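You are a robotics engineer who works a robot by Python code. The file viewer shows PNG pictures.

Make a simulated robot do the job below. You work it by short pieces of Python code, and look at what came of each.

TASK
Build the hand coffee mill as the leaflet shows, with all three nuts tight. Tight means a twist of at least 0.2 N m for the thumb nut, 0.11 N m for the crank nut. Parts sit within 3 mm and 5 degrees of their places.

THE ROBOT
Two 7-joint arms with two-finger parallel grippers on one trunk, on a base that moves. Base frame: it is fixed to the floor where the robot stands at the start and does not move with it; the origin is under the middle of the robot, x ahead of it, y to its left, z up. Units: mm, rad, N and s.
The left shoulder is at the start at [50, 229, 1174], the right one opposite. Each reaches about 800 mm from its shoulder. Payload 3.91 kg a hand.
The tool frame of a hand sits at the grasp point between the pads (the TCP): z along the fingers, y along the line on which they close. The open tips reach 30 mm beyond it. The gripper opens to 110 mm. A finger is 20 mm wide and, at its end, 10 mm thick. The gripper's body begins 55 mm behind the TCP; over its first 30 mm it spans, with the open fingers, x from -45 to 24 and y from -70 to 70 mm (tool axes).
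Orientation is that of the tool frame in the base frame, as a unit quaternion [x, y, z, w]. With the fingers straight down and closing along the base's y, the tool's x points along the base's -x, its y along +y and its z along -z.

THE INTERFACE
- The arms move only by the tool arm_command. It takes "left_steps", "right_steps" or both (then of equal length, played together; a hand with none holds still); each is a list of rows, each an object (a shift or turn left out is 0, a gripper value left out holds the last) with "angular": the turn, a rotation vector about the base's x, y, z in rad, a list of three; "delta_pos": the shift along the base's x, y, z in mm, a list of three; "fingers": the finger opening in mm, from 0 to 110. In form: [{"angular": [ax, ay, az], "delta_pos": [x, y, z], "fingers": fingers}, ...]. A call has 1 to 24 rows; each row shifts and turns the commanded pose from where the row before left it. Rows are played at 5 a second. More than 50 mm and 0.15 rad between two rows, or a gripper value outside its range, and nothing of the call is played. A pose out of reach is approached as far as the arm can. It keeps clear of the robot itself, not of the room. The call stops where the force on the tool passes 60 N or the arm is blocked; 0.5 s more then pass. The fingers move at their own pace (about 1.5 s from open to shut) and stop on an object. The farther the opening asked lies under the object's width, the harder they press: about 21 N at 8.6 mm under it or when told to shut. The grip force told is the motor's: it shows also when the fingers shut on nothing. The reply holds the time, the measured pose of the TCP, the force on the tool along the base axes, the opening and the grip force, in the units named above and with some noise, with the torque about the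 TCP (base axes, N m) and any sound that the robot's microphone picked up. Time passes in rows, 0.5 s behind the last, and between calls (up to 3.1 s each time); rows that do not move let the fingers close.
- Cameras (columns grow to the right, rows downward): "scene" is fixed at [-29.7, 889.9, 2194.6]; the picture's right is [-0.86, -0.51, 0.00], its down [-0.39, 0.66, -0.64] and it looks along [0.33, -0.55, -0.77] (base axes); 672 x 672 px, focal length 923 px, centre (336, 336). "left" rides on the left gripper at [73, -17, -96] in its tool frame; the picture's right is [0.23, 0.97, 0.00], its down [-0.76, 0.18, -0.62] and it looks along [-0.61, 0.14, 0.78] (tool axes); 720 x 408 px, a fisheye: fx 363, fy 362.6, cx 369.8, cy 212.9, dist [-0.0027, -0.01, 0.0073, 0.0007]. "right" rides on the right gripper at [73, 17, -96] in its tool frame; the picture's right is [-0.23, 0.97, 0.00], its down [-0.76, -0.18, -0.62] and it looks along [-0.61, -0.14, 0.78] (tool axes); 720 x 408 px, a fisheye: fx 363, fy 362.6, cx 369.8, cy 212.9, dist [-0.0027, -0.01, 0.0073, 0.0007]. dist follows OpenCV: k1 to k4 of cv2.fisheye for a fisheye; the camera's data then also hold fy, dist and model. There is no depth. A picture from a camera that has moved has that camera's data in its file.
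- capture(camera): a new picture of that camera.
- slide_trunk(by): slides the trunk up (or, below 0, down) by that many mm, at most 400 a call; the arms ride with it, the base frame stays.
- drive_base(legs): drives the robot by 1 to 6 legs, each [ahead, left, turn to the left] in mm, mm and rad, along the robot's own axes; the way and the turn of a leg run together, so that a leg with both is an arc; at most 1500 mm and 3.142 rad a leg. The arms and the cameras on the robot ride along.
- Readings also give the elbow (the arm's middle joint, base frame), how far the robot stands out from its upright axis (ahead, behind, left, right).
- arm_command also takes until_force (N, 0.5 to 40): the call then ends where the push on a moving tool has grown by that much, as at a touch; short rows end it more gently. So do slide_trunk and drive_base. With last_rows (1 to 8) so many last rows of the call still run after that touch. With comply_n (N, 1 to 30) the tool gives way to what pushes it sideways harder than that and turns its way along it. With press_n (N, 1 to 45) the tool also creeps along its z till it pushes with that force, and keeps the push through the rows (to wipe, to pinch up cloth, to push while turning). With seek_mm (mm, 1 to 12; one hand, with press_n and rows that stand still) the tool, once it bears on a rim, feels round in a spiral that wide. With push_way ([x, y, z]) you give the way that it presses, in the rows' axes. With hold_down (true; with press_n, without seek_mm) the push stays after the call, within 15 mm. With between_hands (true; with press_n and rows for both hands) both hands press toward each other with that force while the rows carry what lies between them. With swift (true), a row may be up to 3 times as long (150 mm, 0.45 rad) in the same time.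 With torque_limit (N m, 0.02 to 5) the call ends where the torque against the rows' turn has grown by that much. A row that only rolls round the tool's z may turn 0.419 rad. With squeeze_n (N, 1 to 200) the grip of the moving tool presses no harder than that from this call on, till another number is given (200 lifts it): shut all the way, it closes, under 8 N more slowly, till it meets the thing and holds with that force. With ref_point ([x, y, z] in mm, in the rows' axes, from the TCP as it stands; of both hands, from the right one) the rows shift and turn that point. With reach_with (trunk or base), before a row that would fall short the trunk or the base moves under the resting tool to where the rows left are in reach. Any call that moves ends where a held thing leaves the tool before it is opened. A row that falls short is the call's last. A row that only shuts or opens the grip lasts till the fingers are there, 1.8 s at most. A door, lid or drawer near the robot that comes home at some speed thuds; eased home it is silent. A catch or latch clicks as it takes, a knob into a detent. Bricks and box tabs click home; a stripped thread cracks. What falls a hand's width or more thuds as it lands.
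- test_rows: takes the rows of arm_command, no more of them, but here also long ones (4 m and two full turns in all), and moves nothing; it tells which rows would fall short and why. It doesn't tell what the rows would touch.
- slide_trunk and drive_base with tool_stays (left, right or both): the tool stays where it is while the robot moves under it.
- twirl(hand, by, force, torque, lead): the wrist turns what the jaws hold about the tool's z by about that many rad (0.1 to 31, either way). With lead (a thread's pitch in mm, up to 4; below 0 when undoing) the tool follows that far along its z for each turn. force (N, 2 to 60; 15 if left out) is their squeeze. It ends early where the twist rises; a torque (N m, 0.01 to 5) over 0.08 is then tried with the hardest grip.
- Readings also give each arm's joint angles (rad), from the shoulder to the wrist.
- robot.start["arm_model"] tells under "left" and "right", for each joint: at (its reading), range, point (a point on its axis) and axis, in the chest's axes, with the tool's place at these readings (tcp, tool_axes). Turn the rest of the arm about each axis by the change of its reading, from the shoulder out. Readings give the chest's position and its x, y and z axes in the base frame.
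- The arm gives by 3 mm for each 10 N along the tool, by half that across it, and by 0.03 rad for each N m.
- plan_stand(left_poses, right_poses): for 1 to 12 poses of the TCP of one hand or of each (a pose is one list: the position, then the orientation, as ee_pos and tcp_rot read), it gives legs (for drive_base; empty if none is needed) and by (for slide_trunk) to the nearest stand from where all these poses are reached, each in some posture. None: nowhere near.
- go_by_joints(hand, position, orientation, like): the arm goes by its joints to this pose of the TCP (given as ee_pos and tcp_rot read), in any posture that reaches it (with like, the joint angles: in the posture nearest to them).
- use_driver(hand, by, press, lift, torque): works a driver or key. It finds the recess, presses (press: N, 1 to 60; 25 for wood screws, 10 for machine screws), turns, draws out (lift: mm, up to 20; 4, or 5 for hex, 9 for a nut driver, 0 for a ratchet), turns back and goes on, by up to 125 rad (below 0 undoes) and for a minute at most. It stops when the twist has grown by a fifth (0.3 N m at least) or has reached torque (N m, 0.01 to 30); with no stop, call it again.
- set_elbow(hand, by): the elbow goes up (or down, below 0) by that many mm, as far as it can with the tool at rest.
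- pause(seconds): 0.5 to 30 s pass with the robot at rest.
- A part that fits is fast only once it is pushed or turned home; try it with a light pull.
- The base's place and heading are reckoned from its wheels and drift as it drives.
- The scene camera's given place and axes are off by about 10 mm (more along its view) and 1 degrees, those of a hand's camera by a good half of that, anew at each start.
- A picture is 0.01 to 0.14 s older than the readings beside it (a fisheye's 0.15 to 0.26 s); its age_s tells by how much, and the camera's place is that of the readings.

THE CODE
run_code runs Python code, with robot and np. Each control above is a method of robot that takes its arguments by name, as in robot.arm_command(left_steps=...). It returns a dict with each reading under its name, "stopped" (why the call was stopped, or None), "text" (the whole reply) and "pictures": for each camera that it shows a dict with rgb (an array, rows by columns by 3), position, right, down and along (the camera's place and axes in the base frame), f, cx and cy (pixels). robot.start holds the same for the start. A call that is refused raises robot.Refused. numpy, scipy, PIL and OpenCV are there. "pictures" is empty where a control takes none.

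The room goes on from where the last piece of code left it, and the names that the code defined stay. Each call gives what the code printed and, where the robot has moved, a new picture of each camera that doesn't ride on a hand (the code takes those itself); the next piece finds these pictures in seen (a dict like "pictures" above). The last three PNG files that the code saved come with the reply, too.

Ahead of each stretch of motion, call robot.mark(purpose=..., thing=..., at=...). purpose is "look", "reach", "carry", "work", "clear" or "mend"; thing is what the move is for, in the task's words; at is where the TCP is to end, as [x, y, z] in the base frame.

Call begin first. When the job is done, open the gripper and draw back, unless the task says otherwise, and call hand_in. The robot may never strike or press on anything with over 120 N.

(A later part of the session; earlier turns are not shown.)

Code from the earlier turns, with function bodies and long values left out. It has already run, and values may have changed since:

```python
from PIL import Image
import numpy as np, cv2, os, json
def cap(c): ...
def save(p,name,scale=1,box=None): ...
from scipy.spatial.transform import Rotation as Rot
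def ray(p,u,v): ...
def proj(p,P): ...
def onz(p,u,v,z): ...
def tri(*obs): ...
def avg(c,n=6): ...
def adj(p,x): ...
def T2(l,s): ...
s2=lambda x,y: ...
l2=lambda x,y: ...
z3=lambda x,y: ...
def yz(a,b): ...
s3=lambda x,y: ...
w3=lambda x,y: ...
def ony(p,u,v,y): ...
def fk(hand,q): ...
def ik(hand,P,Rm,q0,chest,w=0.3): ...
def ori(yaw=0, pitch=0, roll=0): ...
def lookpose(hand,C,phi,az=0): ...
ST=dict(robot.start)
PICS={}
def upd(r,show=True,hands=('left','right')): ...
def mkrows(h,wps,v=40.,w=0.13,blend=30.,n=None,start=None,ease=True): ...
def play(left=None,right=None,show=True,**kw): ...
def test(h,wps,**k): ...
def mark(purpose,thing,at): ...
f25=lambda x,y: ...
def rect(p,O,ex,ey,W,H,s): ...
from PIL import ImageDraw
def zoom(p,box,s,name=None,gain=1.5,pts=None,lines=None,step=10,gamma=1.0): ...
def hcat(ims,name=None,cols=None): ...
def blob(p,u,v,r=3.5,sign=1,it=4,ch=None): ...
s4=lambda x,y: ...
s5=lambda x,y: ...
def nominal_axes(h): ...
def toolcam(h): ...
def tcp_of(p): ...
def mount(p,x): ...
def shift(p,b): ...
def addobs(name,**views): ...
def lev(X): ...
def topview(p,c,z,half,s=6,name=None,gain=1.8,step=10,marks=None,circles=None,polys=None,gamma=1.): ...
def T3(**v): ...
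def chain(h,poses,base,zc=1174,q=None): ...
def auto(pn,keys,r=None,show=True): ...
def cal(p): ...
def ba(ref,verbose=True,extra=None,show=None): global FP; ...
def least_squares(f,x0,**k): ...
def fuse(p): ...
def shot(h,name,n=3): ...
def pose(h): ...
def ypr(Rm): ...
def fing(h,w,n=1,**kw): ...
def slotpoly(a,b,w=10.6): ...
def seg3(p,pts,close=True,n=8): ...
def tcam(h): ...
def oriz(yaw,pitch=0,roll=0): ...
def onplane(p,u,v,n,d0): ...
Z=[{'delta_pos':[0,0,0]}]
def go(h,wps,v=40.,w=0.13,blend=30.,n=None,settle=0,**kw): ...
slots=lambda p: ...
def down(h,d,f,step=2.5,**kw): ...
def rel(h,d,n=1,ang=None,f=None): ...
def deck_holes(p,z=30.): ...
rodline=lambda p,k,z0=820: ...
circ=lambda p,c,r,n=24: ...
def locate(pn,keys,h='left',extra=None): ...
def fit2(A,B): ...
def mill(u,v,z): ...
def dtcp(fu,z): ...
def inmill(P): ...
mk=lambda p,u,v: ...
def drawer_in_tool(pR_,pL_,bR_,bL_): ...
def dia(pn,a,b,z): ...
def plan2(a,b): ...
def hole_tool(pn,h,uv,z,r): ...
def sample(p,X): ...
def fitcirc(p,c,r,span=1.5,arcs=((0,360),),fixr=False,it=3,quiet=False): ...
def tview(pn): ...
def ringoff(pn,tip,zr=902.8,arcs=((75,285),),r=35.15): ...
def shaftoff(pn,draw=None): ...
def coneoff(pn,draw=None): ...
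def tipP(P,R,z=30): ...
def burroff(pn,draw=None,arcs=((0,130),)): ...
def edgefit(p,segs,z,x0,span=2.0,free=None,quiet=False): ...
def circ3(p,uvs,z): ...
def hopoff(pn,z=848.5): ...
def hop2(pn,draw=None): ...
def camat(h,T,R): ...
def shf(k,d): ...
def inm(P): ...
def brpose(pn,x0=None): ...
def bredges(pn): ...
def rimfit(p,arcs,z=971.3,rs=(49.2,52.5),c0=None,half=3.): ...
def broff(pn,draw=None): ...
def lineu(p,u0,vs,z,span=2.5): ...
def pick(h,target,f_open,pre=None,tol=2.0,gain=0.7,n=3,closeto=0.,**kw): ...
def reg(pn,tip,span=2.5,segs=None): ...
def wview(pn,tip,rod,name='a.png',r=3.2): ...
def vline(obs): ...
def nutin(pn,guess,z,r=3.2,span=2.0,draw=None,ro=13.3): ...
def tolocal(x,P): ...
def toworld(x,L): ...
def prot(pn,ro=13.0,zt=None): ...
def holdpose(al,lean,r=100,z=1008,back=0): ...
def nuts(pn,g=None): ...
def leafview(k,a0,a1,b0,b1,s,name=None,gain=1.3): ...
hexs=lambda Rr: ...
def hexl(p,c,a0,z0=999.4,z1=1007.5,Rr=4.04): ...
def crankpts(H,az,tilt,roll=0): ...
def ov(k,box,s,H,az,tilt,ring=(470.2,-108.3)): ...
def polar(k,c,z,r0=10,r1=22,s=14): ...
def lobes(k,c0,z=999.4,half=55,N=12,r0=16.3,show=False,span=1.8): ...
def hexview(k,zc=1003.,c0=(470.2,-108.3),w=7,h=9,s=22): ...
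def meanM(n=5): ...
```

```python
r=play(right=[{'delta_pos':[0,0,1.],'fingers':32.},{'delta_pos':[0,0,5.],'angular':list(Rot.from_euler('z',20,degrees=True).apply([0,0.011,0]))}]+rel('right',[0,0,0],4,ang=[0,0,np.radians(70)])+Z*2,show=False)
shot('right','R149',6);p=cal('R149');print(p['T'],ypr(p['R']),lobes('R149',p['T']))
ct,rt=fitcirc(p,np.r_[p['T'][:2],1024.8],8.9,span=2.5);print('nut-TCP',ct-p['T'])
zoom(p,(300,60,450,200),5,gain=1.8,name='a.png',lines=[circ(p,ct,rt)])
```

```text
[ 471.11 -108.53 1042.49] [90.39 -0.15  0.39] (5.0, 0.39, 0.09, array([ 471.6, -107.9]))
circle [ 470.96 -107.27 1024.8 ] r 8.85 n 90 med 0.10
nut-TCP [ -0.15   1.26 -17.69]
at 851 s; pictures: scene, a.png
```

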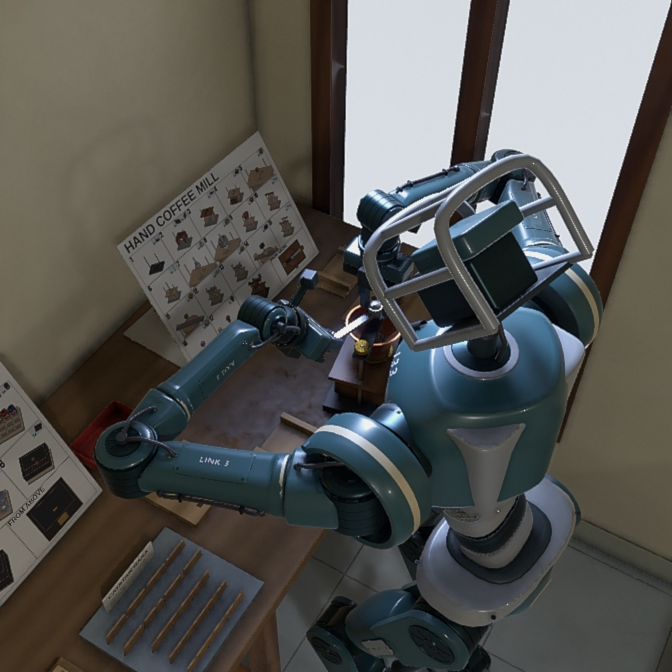

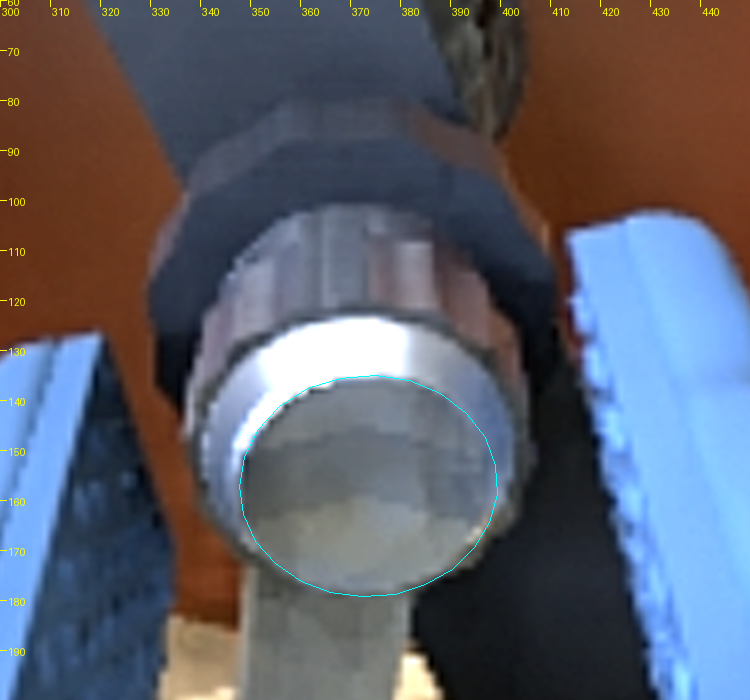

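```python
r=play(right=[{'delta_pos':[-0.3,0.4,0]},{'fingers':0.}]+Z*2,show=False)
r=play(right=Z*8,press_n=20.)
shot('right','R150',6);print(lobes('R150',PICS['R150']['T']),ypr(PICS['R150']['R']))
r=play(right=rel('right',[0,0,0],10,ang=[0,0,np.radians(-12)]),torque_limit=0.30)
meanM(4)
shot('right','R151',6);print(lobes('R151',PICS['R151']['T']),ypr(PICS['R151']['R']))
hcat([zoom(PICS[k],(300,60,450,200),5,gain=1.8) for k in ('R150','R151')],'a.png')
```

```text
t 854.0 stopped: None
  right [ 469.  -108.1 1031.9] ypr [90.4 -0.2 -0.1] F [0.4, -0.8, 13.4] M [-0.01, -0.04, 0.02] w 24.0 g 21.0
     elbow [354.5, -379.5, 1159.7] q [ 1.46  0.85 -1.28  2.28  1.65 -1.77 -0.34]
  * left_mean force : [-0.41, -0.06, -0.59]
  * right_mean force : [0.41, -0.08, 13.05]
  * right joints allow a turn about the tool's z of : [3.316, -2.618]
  base [175.2, 115.0, -0.191] chest [175.6, 113.1, 1178.6] out [412.0, 295.0, 438.0, 514.0]
(0.3, 0.44, 0.19, array([ 468.7, -108.4])) [90.38 -0.14 -0.04]
t 856.3 stopped: None
  right [ 469.4 -107.5 1032.4] ypr [78.8 -0.  -0.2] F [-0.5, 0.6, 12.6] M [0.0, -0.02, 0.07] w 23.8 g 20.4
     elbow [354.9, -379.8, 1159.4] q [ 1.46  0.85 -1.28  2.28  1.65 -1.77 -0.14]
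  * right joints allow a turn about the tool's z of : [3.142, -2.793]
  base [175.2, 115.0, -0.191] chest [175.5, 112.9, 1178.6] out [412.0, 295.0, 438.0, 514.0]
Mz [-0.01  0.02 -0.02  0.  ] mean [-0.   -0.03 -0.  ] F [ 0.36 -0.07 12.11] | left M [ 0.02  0.01 -0.06] F [-0.38 -0.22 -0.56]
(16.2, 0.3, 0.17, array([ 470.1, -107.5])) [78.64 -0.06 -0.11]
at 858 s; pictures: scene, a.png
```

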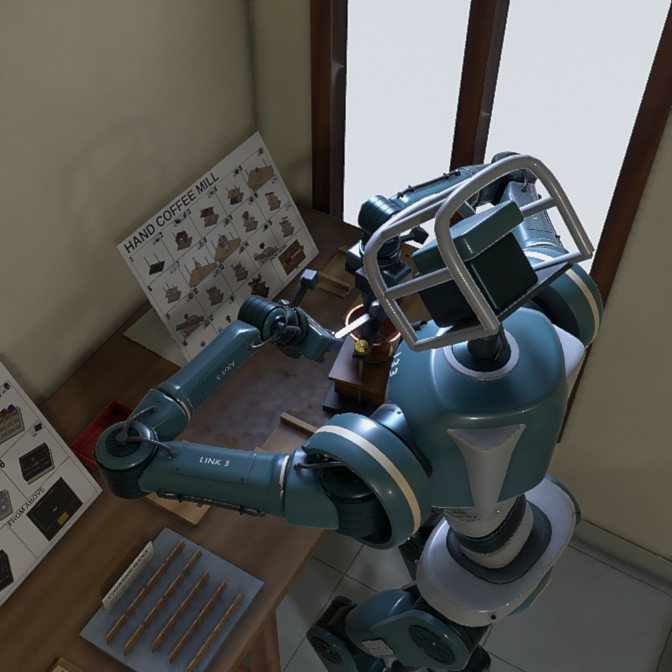

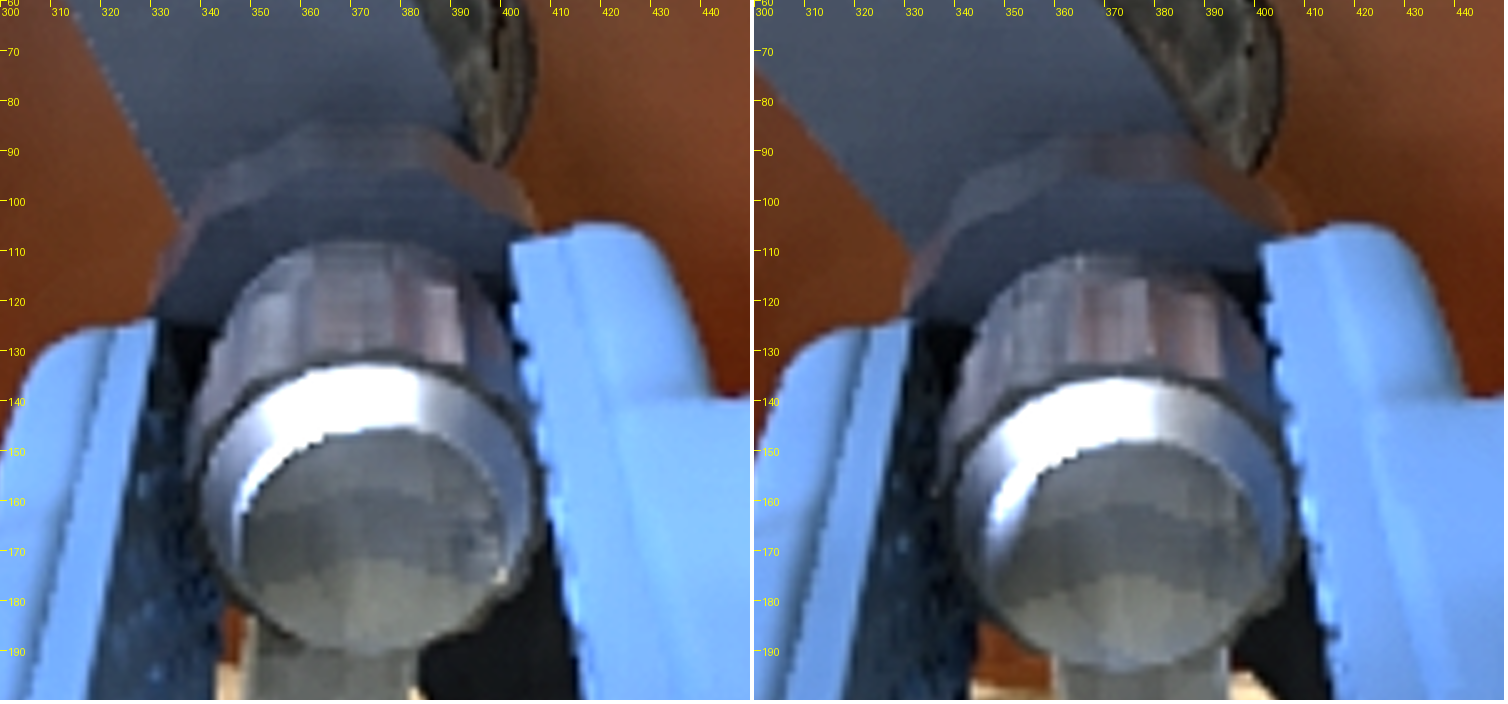

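```python
SC=np.array([470.2,-108.5,995.])
def ringpose(a,lean,back=0,zt=25):
    R_=ori(a,-lean);return tipP(SC,R_,zt+back),R_
for a,lean in ((44,82),(44,88),(50,82)):
    P1,R1=ringpose(a,lean,130);P2,_=ringpose(a,lean,0)
    T0,R0=pose('left')
    rows=mkrows('left',[(tipP(T0,R0,30),R0,46),(P1+[0,0,10],R1),(P2,R1)],v=40,w=0.14)
    print(a,lean,P1.round(0),P2.round(0),len(rows),robot.test_rows(left_steps=rows)['text'][:500])
```

```text
44 82 [ 581.   -2. 1017.] [488. -91. 998.] 11 every row is in reach
44 88 [ 582.   -1. 1000.] [488. -91. 996.] 12 every row is in reach
50 82 [ 569.    9. 1017.] [486. -90. 998.] 11 every row is in reach
at 858 s; pictures: scene
```

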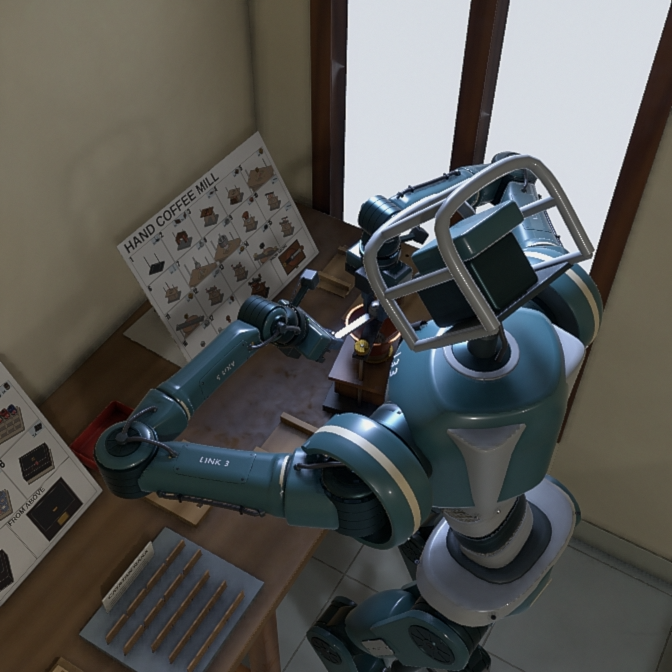

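```python
mark('mend','crank',[470.1,-108.4,1032.5])
r=play(right=rel('right',[0.4,-0.5,4.2],2)+Z*3)
shot('right','R152',14);shot('left','L80',8);p=cal('R152');print(p['T'],[lobes('R152',[470,-108],half=h_)[:3] for h_ in (40,48,55)])
ims=[]
for k in ('L69','L70','L76','L77','L80'):
    im=zoom(PICS[k],(335,8,380,68),8,gain=2.8,step=5);ImageDraw.Draw(im).text((30,20),k,fill='lime');ims.append(im)
hcat(ims,'a.png',cols=5)
AZ0=-110;polar('R152',np.r_[lobes('R152',[470,-108])[3],999.4],999.4).save('b.png')
q=cal('L80');a=onz(q,377.7,147.3,1022);print(a,np.degrees(np.arctan2(a[1]+108.3,a[0]-470.1)))
```

```text
t 859.4 stopped: None
  right [ 470.  -108.2 1032. ] ypr [78.6  0.   0. ] F [0.7, 0.6, 3.0] M [0.09, -0.02, 0.02] w 23.8 g 20.4
     elbow [354.9, -379.8, 1159.4] q [ 1.46  0.85 -1.28  2.28  1.66 -1.77 -0.14]
  * left_mean force : [-0.59, -0.56, -0.56]
  * right_mean force : [0.23, 0.69, 2.47]
  * right joints allow a turn about the tool's z of : [3.142, -2.793]
  base [175.2, 115.0, -0.191] chest [176.1, 112.8, 1178.5] out [412.0, 295.0, 438.0, 514.0]
[ 470.26 -108.07 1032.25] [(15.6, 0.38, 0.07), (15.6, 0.33, 0.16), (16.3, 0.34, 0.16)]
[ 501.19  -13.66 1022.  ] 71.81275693538284
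at 859 s; pictures: scene, a.png, b.png
```

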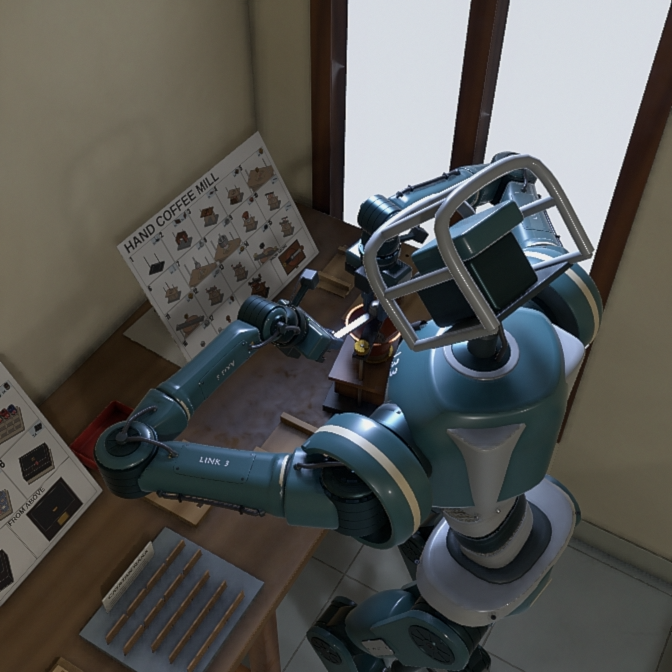

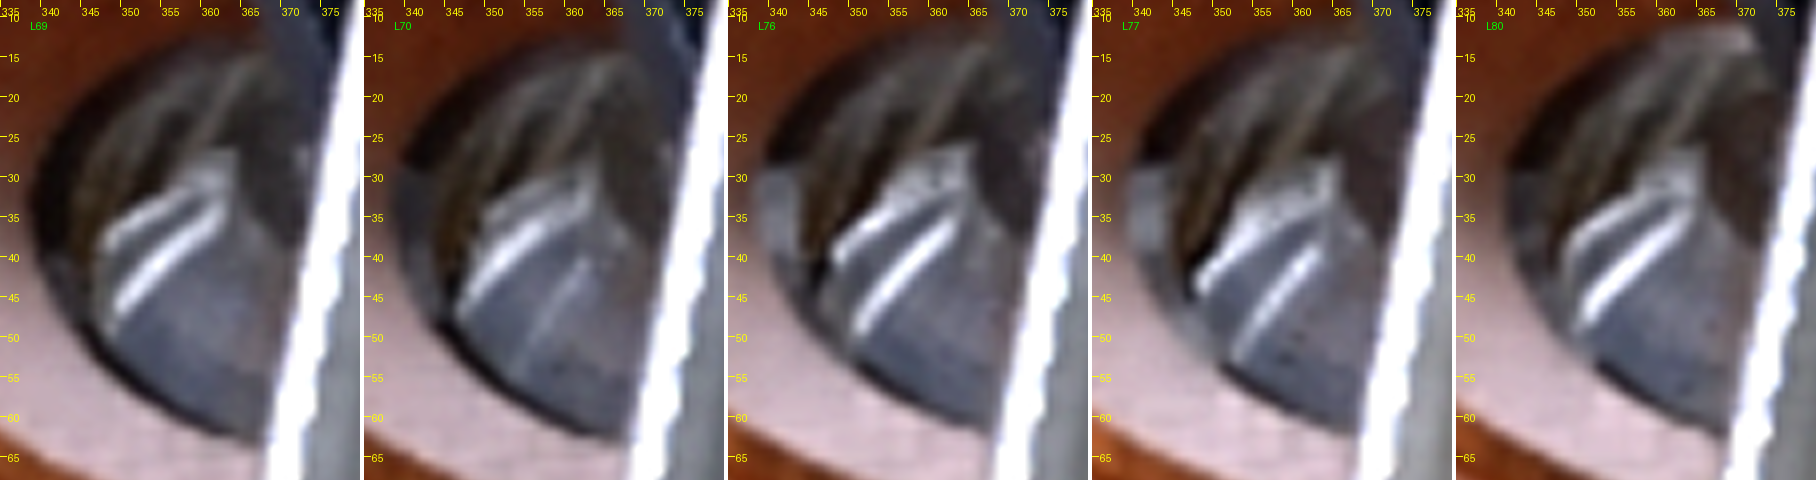

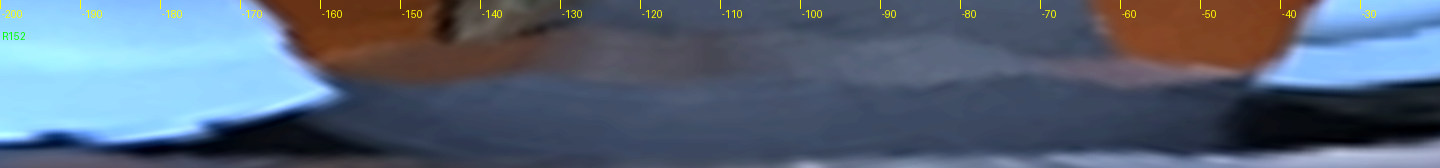

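```python
mark('reach','black ring',ringpose(44,82)[0])
r=play(left=[{'fingers':30.}],show=False)
T0,R0=pose('left');P1,R1=ringpose(44,82,138)
ll=mkrows('left',[(tipP(T0,R0,38),R0,46),(P1+[0,0,6],R1)],v=30,w=0.11,blend=15);print(len(ll))
w=np.r_[0.3,0.6,0.85,np.ones(9),0.85,0.6,0.3];w=w/w.sum()*np.radians(-165.3)
rr=[{'delta_pos':[0,0,0]}]*6+[{'angular':[0,0,float(a)]} for a in w]
print(robot.test_rows(right_steps=rr,left_steps=ll+Z*(len(rr)-len(ll)))['text'])
r=play(left=ll,right=rr+Z*2)
shot('right','R153',8);shot('left','L81',8);p=cal('R153');print(p['T'],ypr(p['R']),lobes('R153',[470,-108],half=40))
hcat([Image.fromarray(PICS['R153']['rgb']),Image.fromarray(PICS['L81']['rgb'])],'a.png')
```

```text
10
every row is in reach
t 864.7 stopped: None
  left [ 587.6    2.3 1024.9] ypr [45.  81.7  1.1] F [0.6, 0.4, 0.2] M [0.01, 0.02, -0.03] w 45.4 g 0.1
     elbow [542.3, 374.4, 1039.7] q [ 1.05  0.38 -1.14  1.31 -0.68  1.39 -1.47]
  right [ 469.3 -108.9 1032.8] ypr [-86.9  -0.2   0.3] F [0.7, -0.1, 6.4] M [0.01, 0.02, 0.03] w 23.8 g 21.0
     elbow [352.3, -380.8, 1171.5] q [ 1.52  0.86 -1.35  2.29  1.66 -1.74  2.75]
  * left_mean force : [-0.11, -0.34, 0.23]
  * right_mean force : [-0.53, -0.27, 5.81]
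  * left joints allow a turn about the tool's z of : [1.745, -5.236]
  * right joints allow a turn about the tool's z of : [0.175, -5.76]
  base [175.2, 115.0, -0.191] chest [175.9, 112.9, 1178.5] out [584.0, 295.0, 401.0, 516.0]
[ 469.37 -109.43 1032.39] [-86.91  -0.2    0.35] (3.4, 0.39, 0.15, array([ 470.3, -106.6]))
at 865 s; pictures: scene, a.png
```

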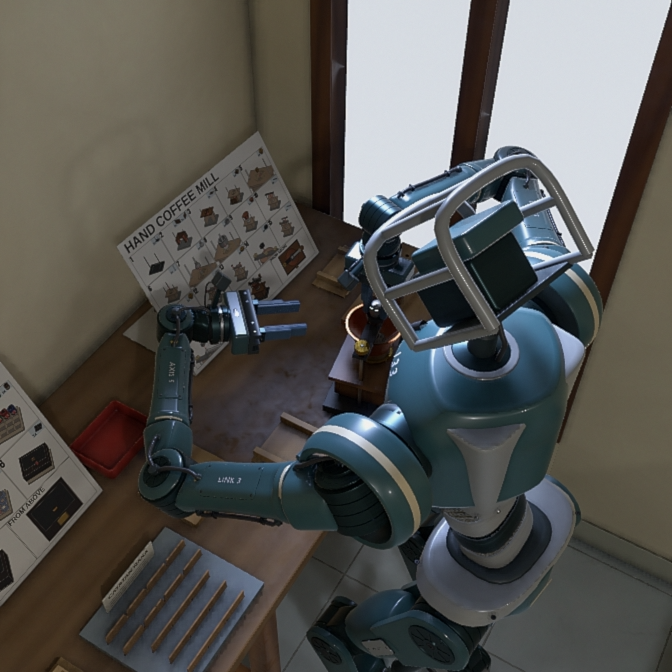

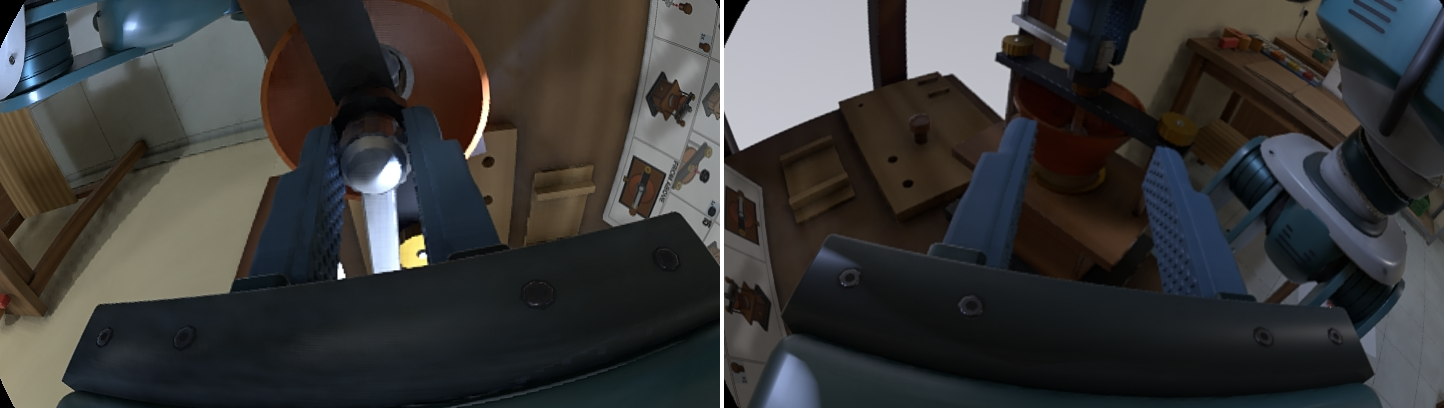

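```python
shot('left','L82',16);q=cal('L82');g=proj(q,np.array([470.2,-108.5,1000]));print(g,q['T'],q['position'])
C=lambda z,r:circ(q,np.array([470.2,-108.5,z]),r)
a=zoom(q,(280,5,420,125),7,gain=3,gamma=0.85);b=zoom(q,(280,5,420,125),7,gain=3,gamma=0.85,lines=[C(999.4,16.6),C(990.7,16.6),C(980,11),C(1020,12.2),C(1008.7,12.2)]+[proj(q,l) for l in crankpts(np.array([470.2,-108.5,1007.7]),-93.8,0)[2:]])
hcat([a,b],'a.png')
p=cal('R153');zoom(p,(320,60,440,280),4.5,gain=1.6,name='b.png',lines=[proj(p,l) for l in crankpts(np.array([470.2,-108.5,1007.7]),-93.8,0)[2:3]])
```

```text
[368.24  65.74] [ 587.39    2.32 1024.76] [ 660.68   48.11 1106.7 ]
at 865 s; pictures: a.png, b.png
```

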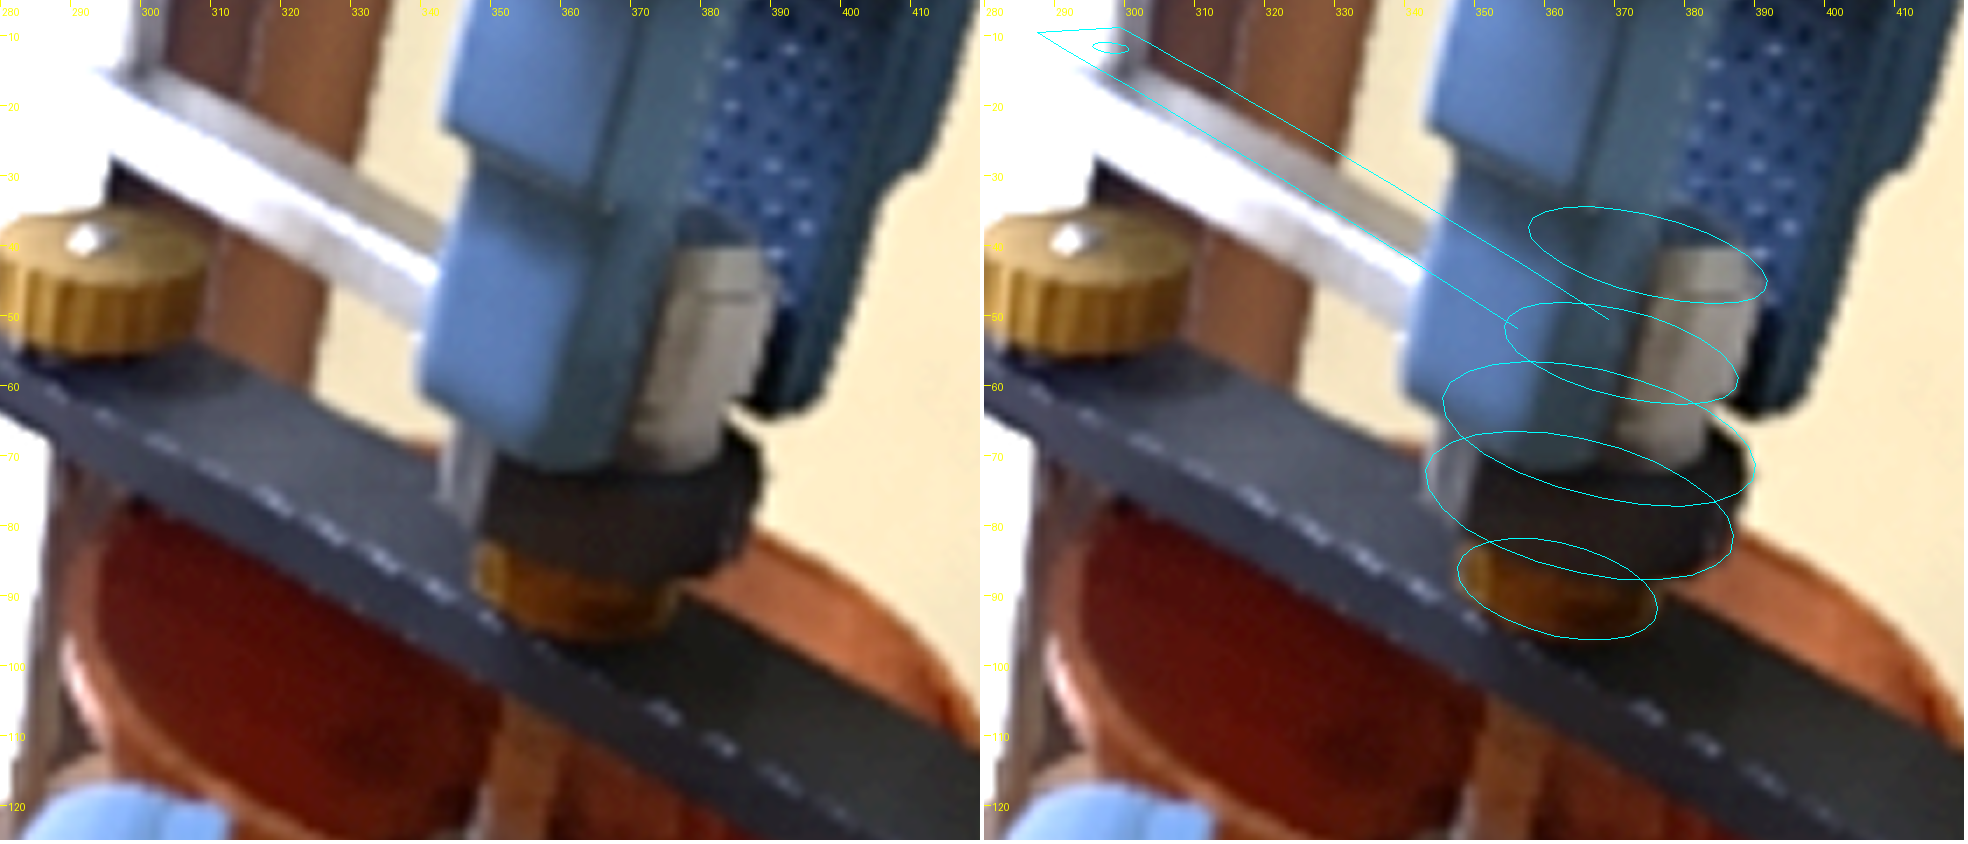

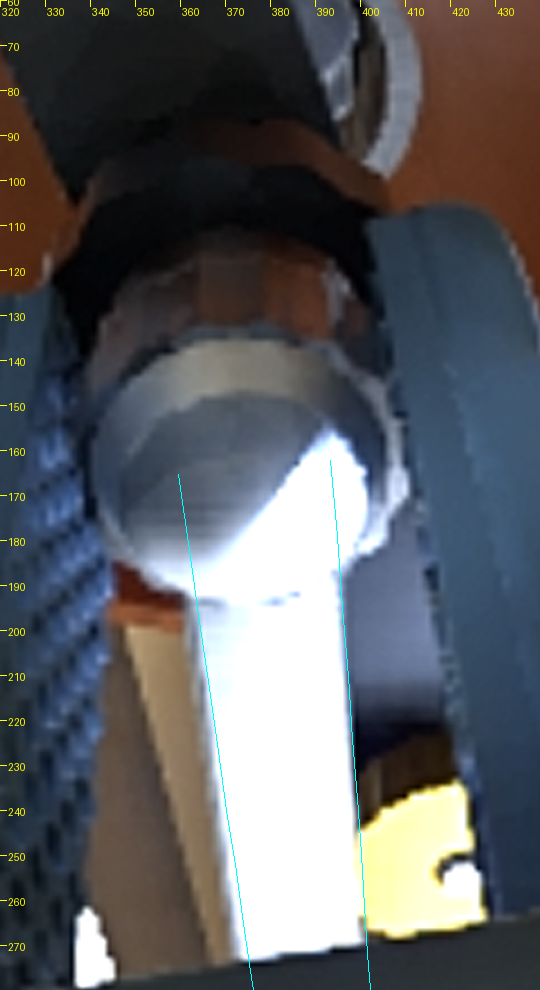

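```python
r=play(right=[{'fingers':34.}],show=False)
w=np.r_[0.5,np.ones(8),0.5];w=w/w.sum()*np.radians(202)
rr=[{'delta_pos':[0.3,0.3,5.5]},{'delta_pos':[0.3,0.3,6.0]},{'delta_pos':[0,0,0]}]+[{'angular':[0,0,float(a)]} for a in w]
P2,R2=ringpose(44,82,32)
ll=[{'delta_pos':[0,0,0]}]*4+mkrows('left',[(P2+[0,0,1.5],R2,48)],n=9)
print(robot.test_rows(right_steps=rr,left_steps=ll)['text'])
r=play(left=ll+Z*2,right=rr+Z*2)
shot('right','R154',8);shot('left','L83',10);p=cal('R154');q=cal('L83');print(p['T'],ypr(p['R']),lobes('R154',[470.2,-109.5],half=50),q['T'],ypr(q['R']),P2)
hcat([Image.fromarray(PICS['R154']['rgb']),Image.fromarray(PICS['L83']['rgb'])],'a.png')
zoom(q,(270,20,470,200),6,gain=2.5,gamma=0.85,lines=[circ(q,np.array([470.2,-108.5,z]),r_) for z,r_ in ((999.4,16.6),(990.7,16.6),(980,11))],name='b.png')
```

```text
every row is in reach
t 868.9 stopped: None
  left [ 509.3  -67.7 1003.9] ypr [43.1 82.1 -1.1] F [-0.5, 0.7, 0.1] M [-0.03, -0.03, 0.0] w 47.8 g 0.0
     elbow [532.8, 343.3, 1017.9] q [ 0.97  0.27 -1.21  1.45 -0.78  1.15 -1.42]
  right [ 469.6 -109.1 1043.1] ypr [115.1  -0.1   0.3] F [0.3, -0.7, 0.3] M [0.01, 0.01, -0.01] w 33.6 g 0.0
     elbow [357.1, -378.5, 1167.0] q [ 1.48  0.84 -1.26  2.27  1.68 -1.79 -0.77]
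  * left_mean force : [-0.3, -0.08, -0.16]
  * right_mean force : [-0.48, 0.03, 0.08]
  * left joints allow a turn about the tool's z of : [1.745, -5.411]
  * right joints allow a turn about the tool's z of : [3.84, -2.094]
  base [175.2, 115.0, -0.191] chest [177.5, 114.7, 1181.1] out [523.0, 295.0, 361.0, 514.0]
[ 469.63 -109.19 1043.24] [115.08  -0.1    0.29] (0.6, 0.38, 0.22, array([ 469.9, -109.8])) [ 509.7  -68.  1004.1] [43.02 82.15 -1.12] [ 510.8   -69.29 1002.93]
at 869 s; pictures: scene, a.png, b.png
```

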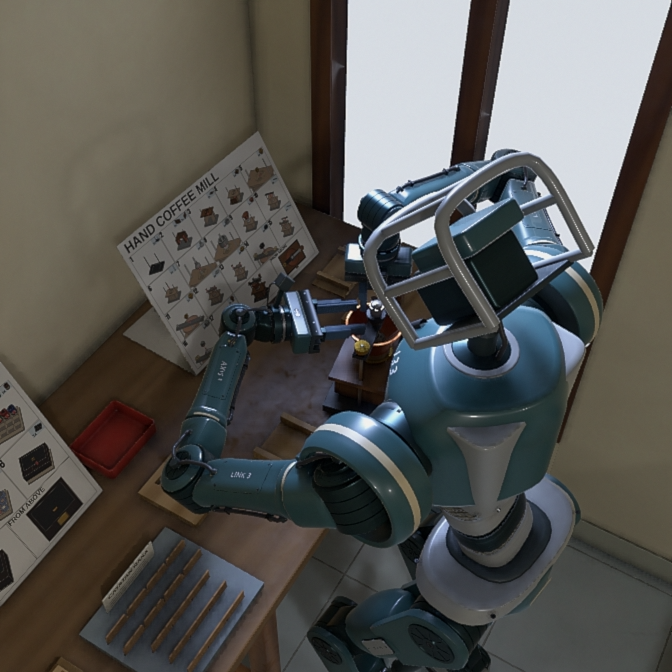

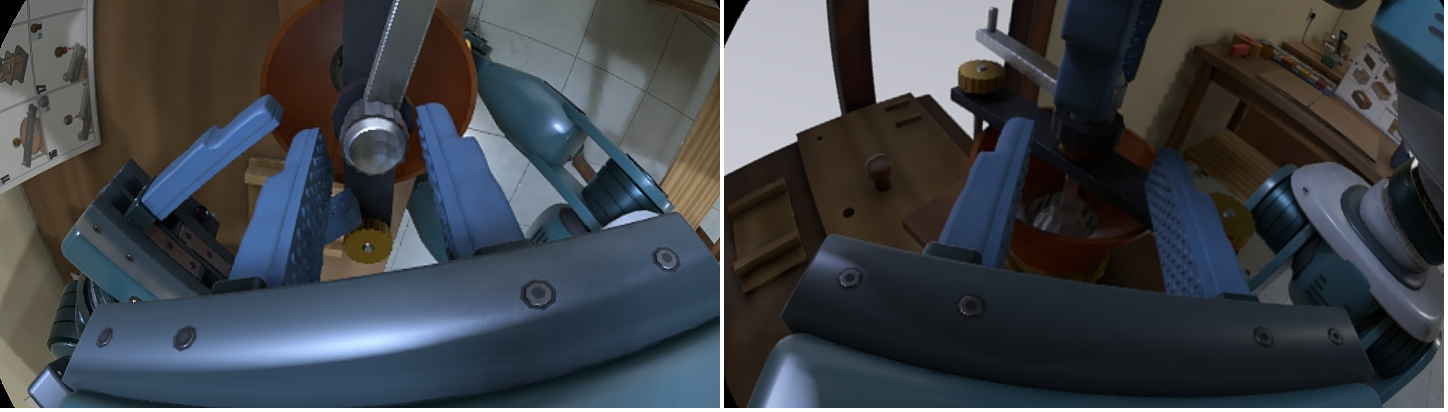

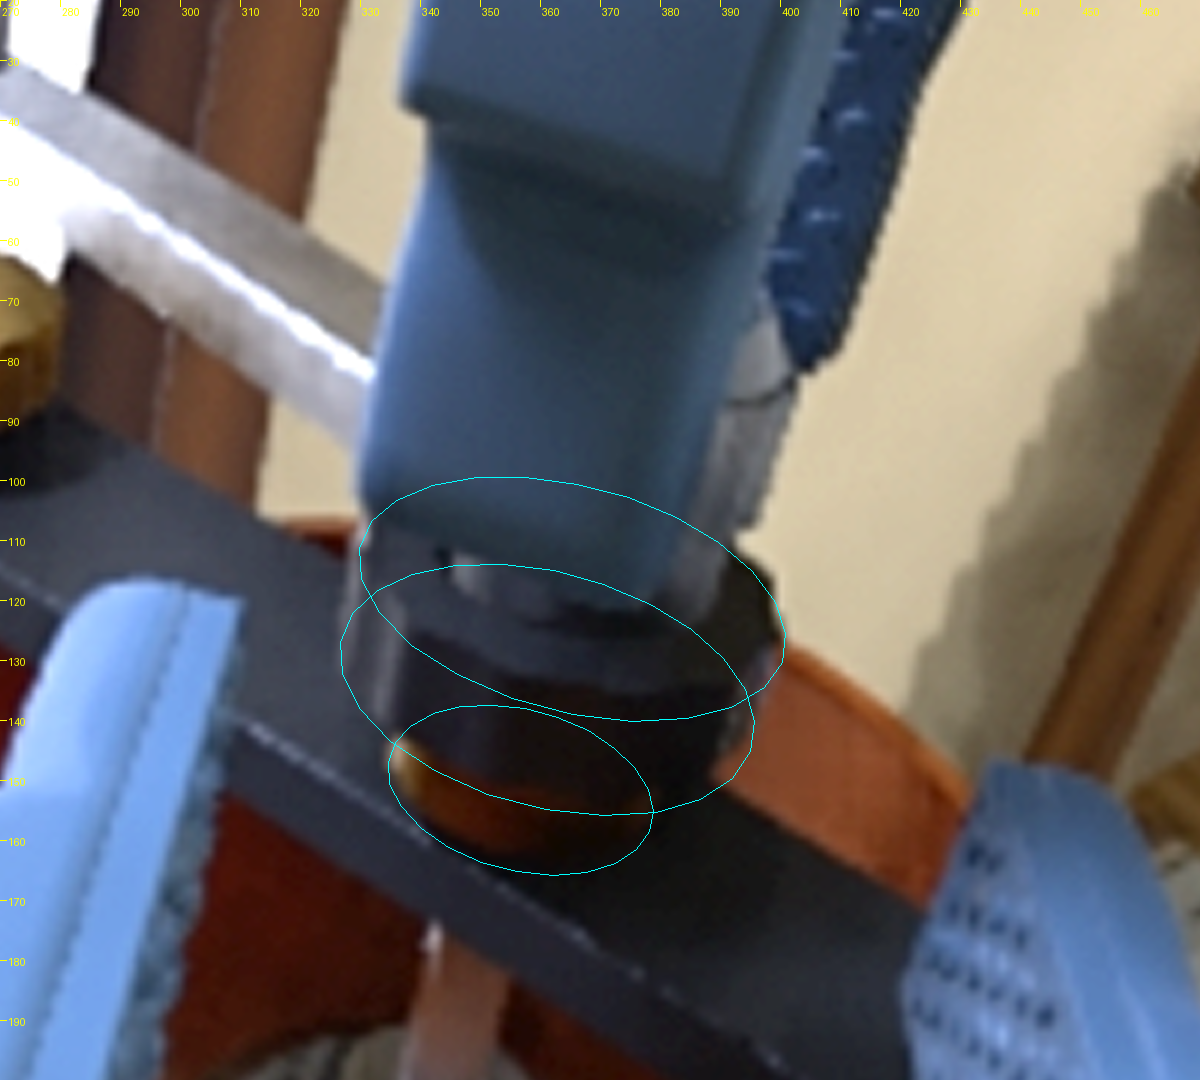

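```python
P2,R2=ringpose(44,82,0,zt=24.5)
ll=mkrows('left',[(P2,R2,48)],n=6)
print(robot.test_rows(left_steps=ll)['text'])
r=play(left=ll+Z*2,until_force=3.)
shot('right','R155',8);shot('left','L84',8);p=cal('R155');q=cal('L84');print(q['T'],P2)
a=zoom(p,(230,30,480,230),4,gain=1.8);b=zoom(q,(270,20,470,220),4,gain=2.5,gamma=0.85);hcat([a,b],'a.png')
```

```text
every row is in reach
t 871.0 stopped: None
  left [489.1 -91.8 997.4] ypr [43.3 82.2 -0.8] F [-0.2, -0.8, 0.5] M [0.0, 0.01, 0.0] w 47.8 g 0.1
     elbow [529.9, 323.1, 1007.8] q [ 0.96  0.2  -1.24  1.44 -0.82  1.09 -1.41]
  * left_mean force : [0.0, 0.34, -0.13]
  * right_mean force : [0.0, 0.23, 0.18]
  * left joints allow a turn about the tool's z of : [1.745, -5.411]
  base [175.2, 115.0, -0.191] chest [177.6, 114.7, 1181.1] out [507.0, 295.0, 340.0, 514.0]
[489.35 -92.51 997.95] [487.65 -91.65 998.41]
at 871 s; pictures: scene
```

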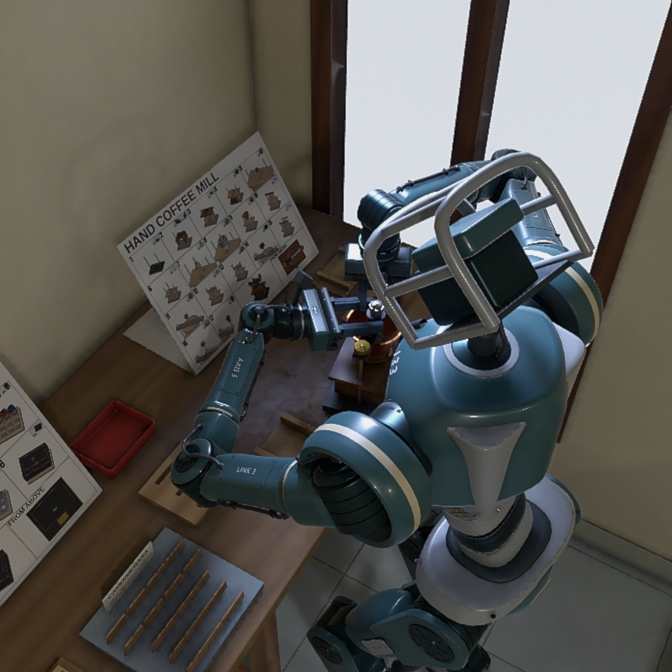

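```python
zoom(p,(230,30,480,230),5,gain=1.8,name='a.png');zoom(q,(270,20,470,220),5,gain=2.5,gamma=0.85,name='b.png')
print(lobes('R155',[470,-110],half=30),q['R'].inv().apply(np.array([470,-110,995])-q['T']))
```

```text
(2.5, 0.24, 0.24, array([ 469.6, -109.4])) [ 0.64  0.87 26.23]
at 871 s; pictures: a.png, b.png
```

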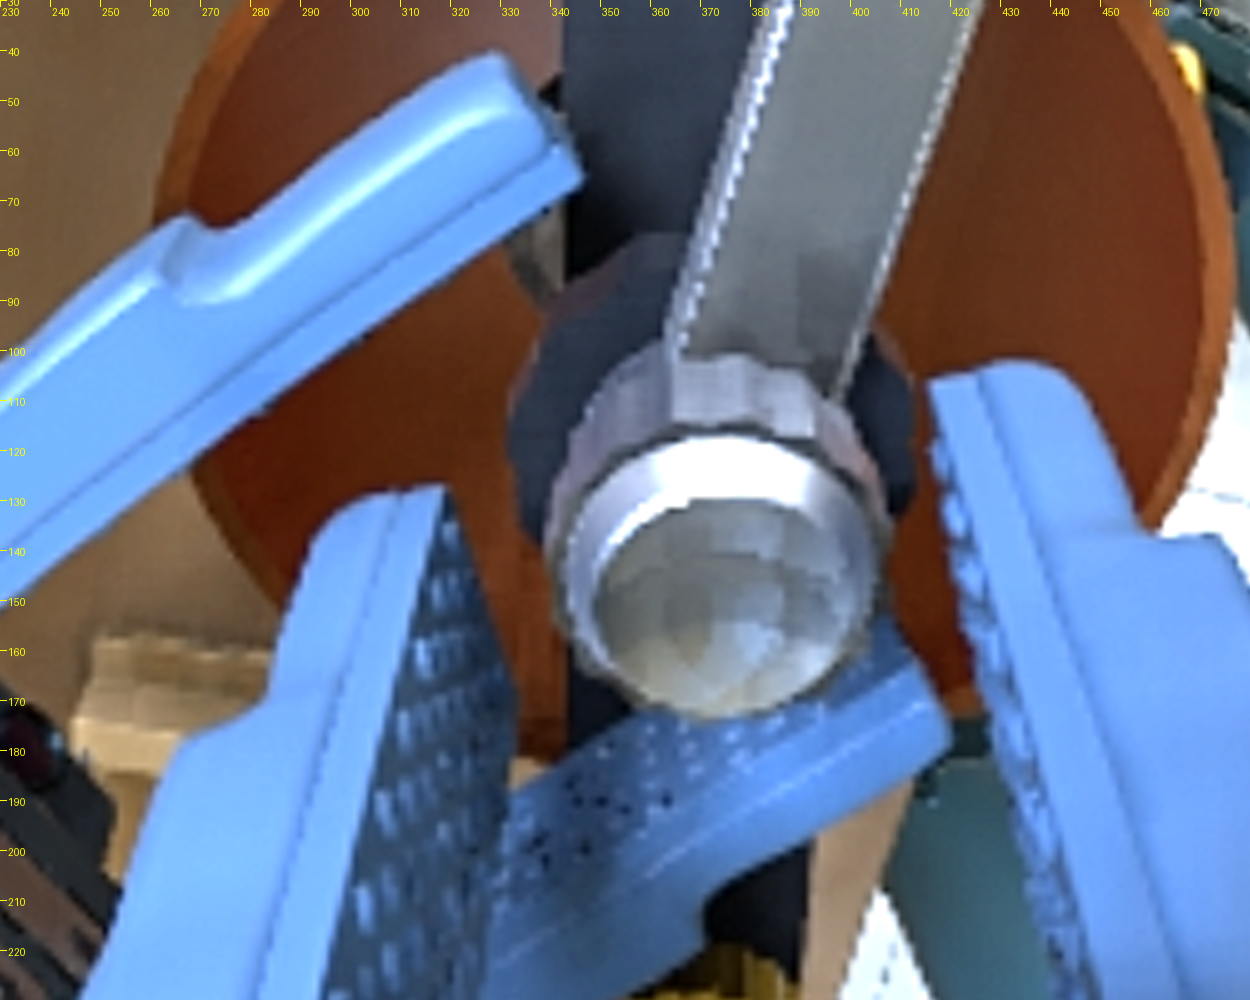

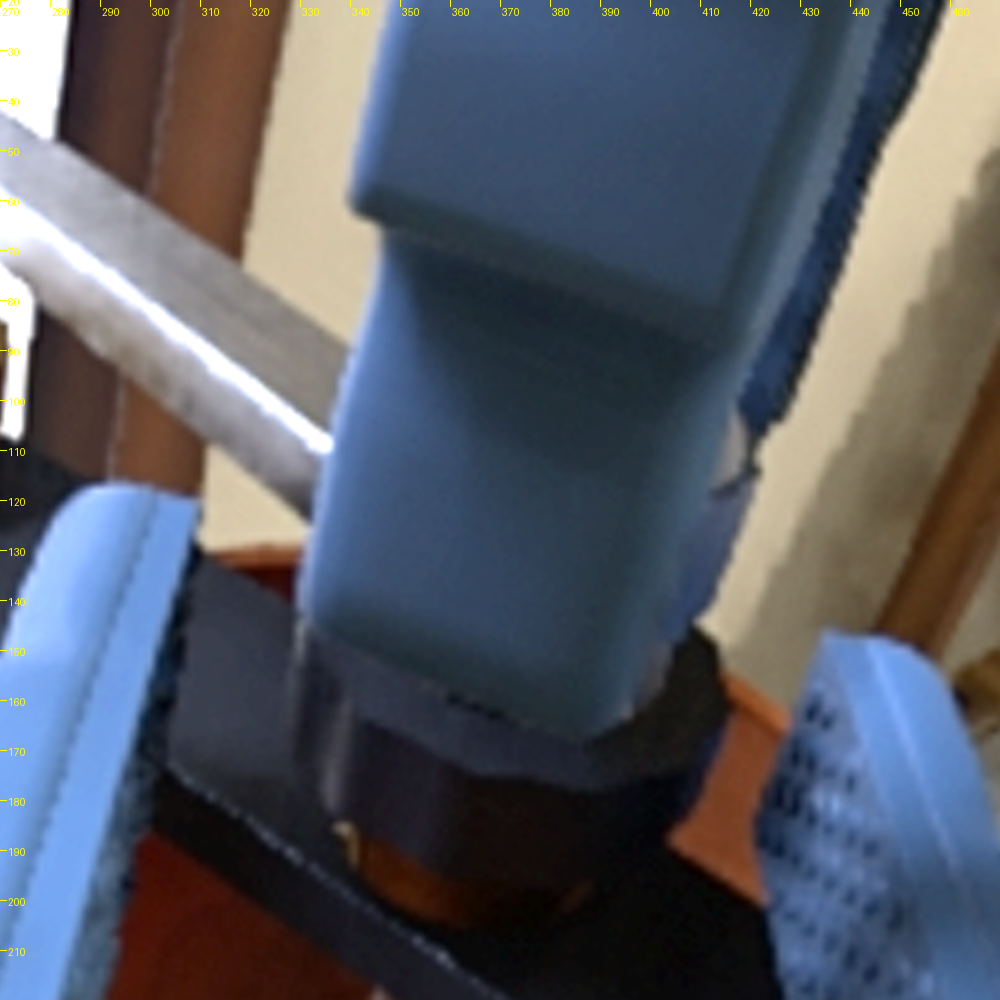

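```python
T0,R0=pose('left');print(ST['t'],T0,ypr(R0))
d=R0.apply([0,0.8,2.2]);d[2]=0
r=play(left=rel('left',d,1)+Z+[{'fingers':0.}]+Z*3,squeeze_n=200.)
shot('right','R156',8);shot('left','L85',8);p=cal('R156');q=cal('L85');print(q['T'])
zoom(p,(250,0,480,230),5,gain=1.8,name='a.png')
```

```text
871.0 [489.35 -92.51 997.95] [43.16 82.15 -0.86]
t 872.7 stopped: None
  left [ 486.3  -93.4 1000. ] ypr [43.4 82.  -0.7] F [0.3, 0.3, -0.5] M [0.0, 0.05, 0.02] w 32.4 g 20.7
     elbow [529.9, 323.1, 1007.8] q [ 0.96  0.21 -1.24  1.45 -0.82  1.08 -1.4 ]
  * left_mean force : [-0.16, 0.37, 0.16]
  * right_mean force : [0.12, -0.06, -0.01]
  * left joints allow a turn about the tool's z of : [1.745, -5.411]
  base [175.2, 115.0, -0.191] chest [177.6, 114.7, 1181.1] out [505.0, 295.0, 340.0, 514.0]
[486.21 -93.41 999.54]
at 873 s; pictures: scene, a.png
```

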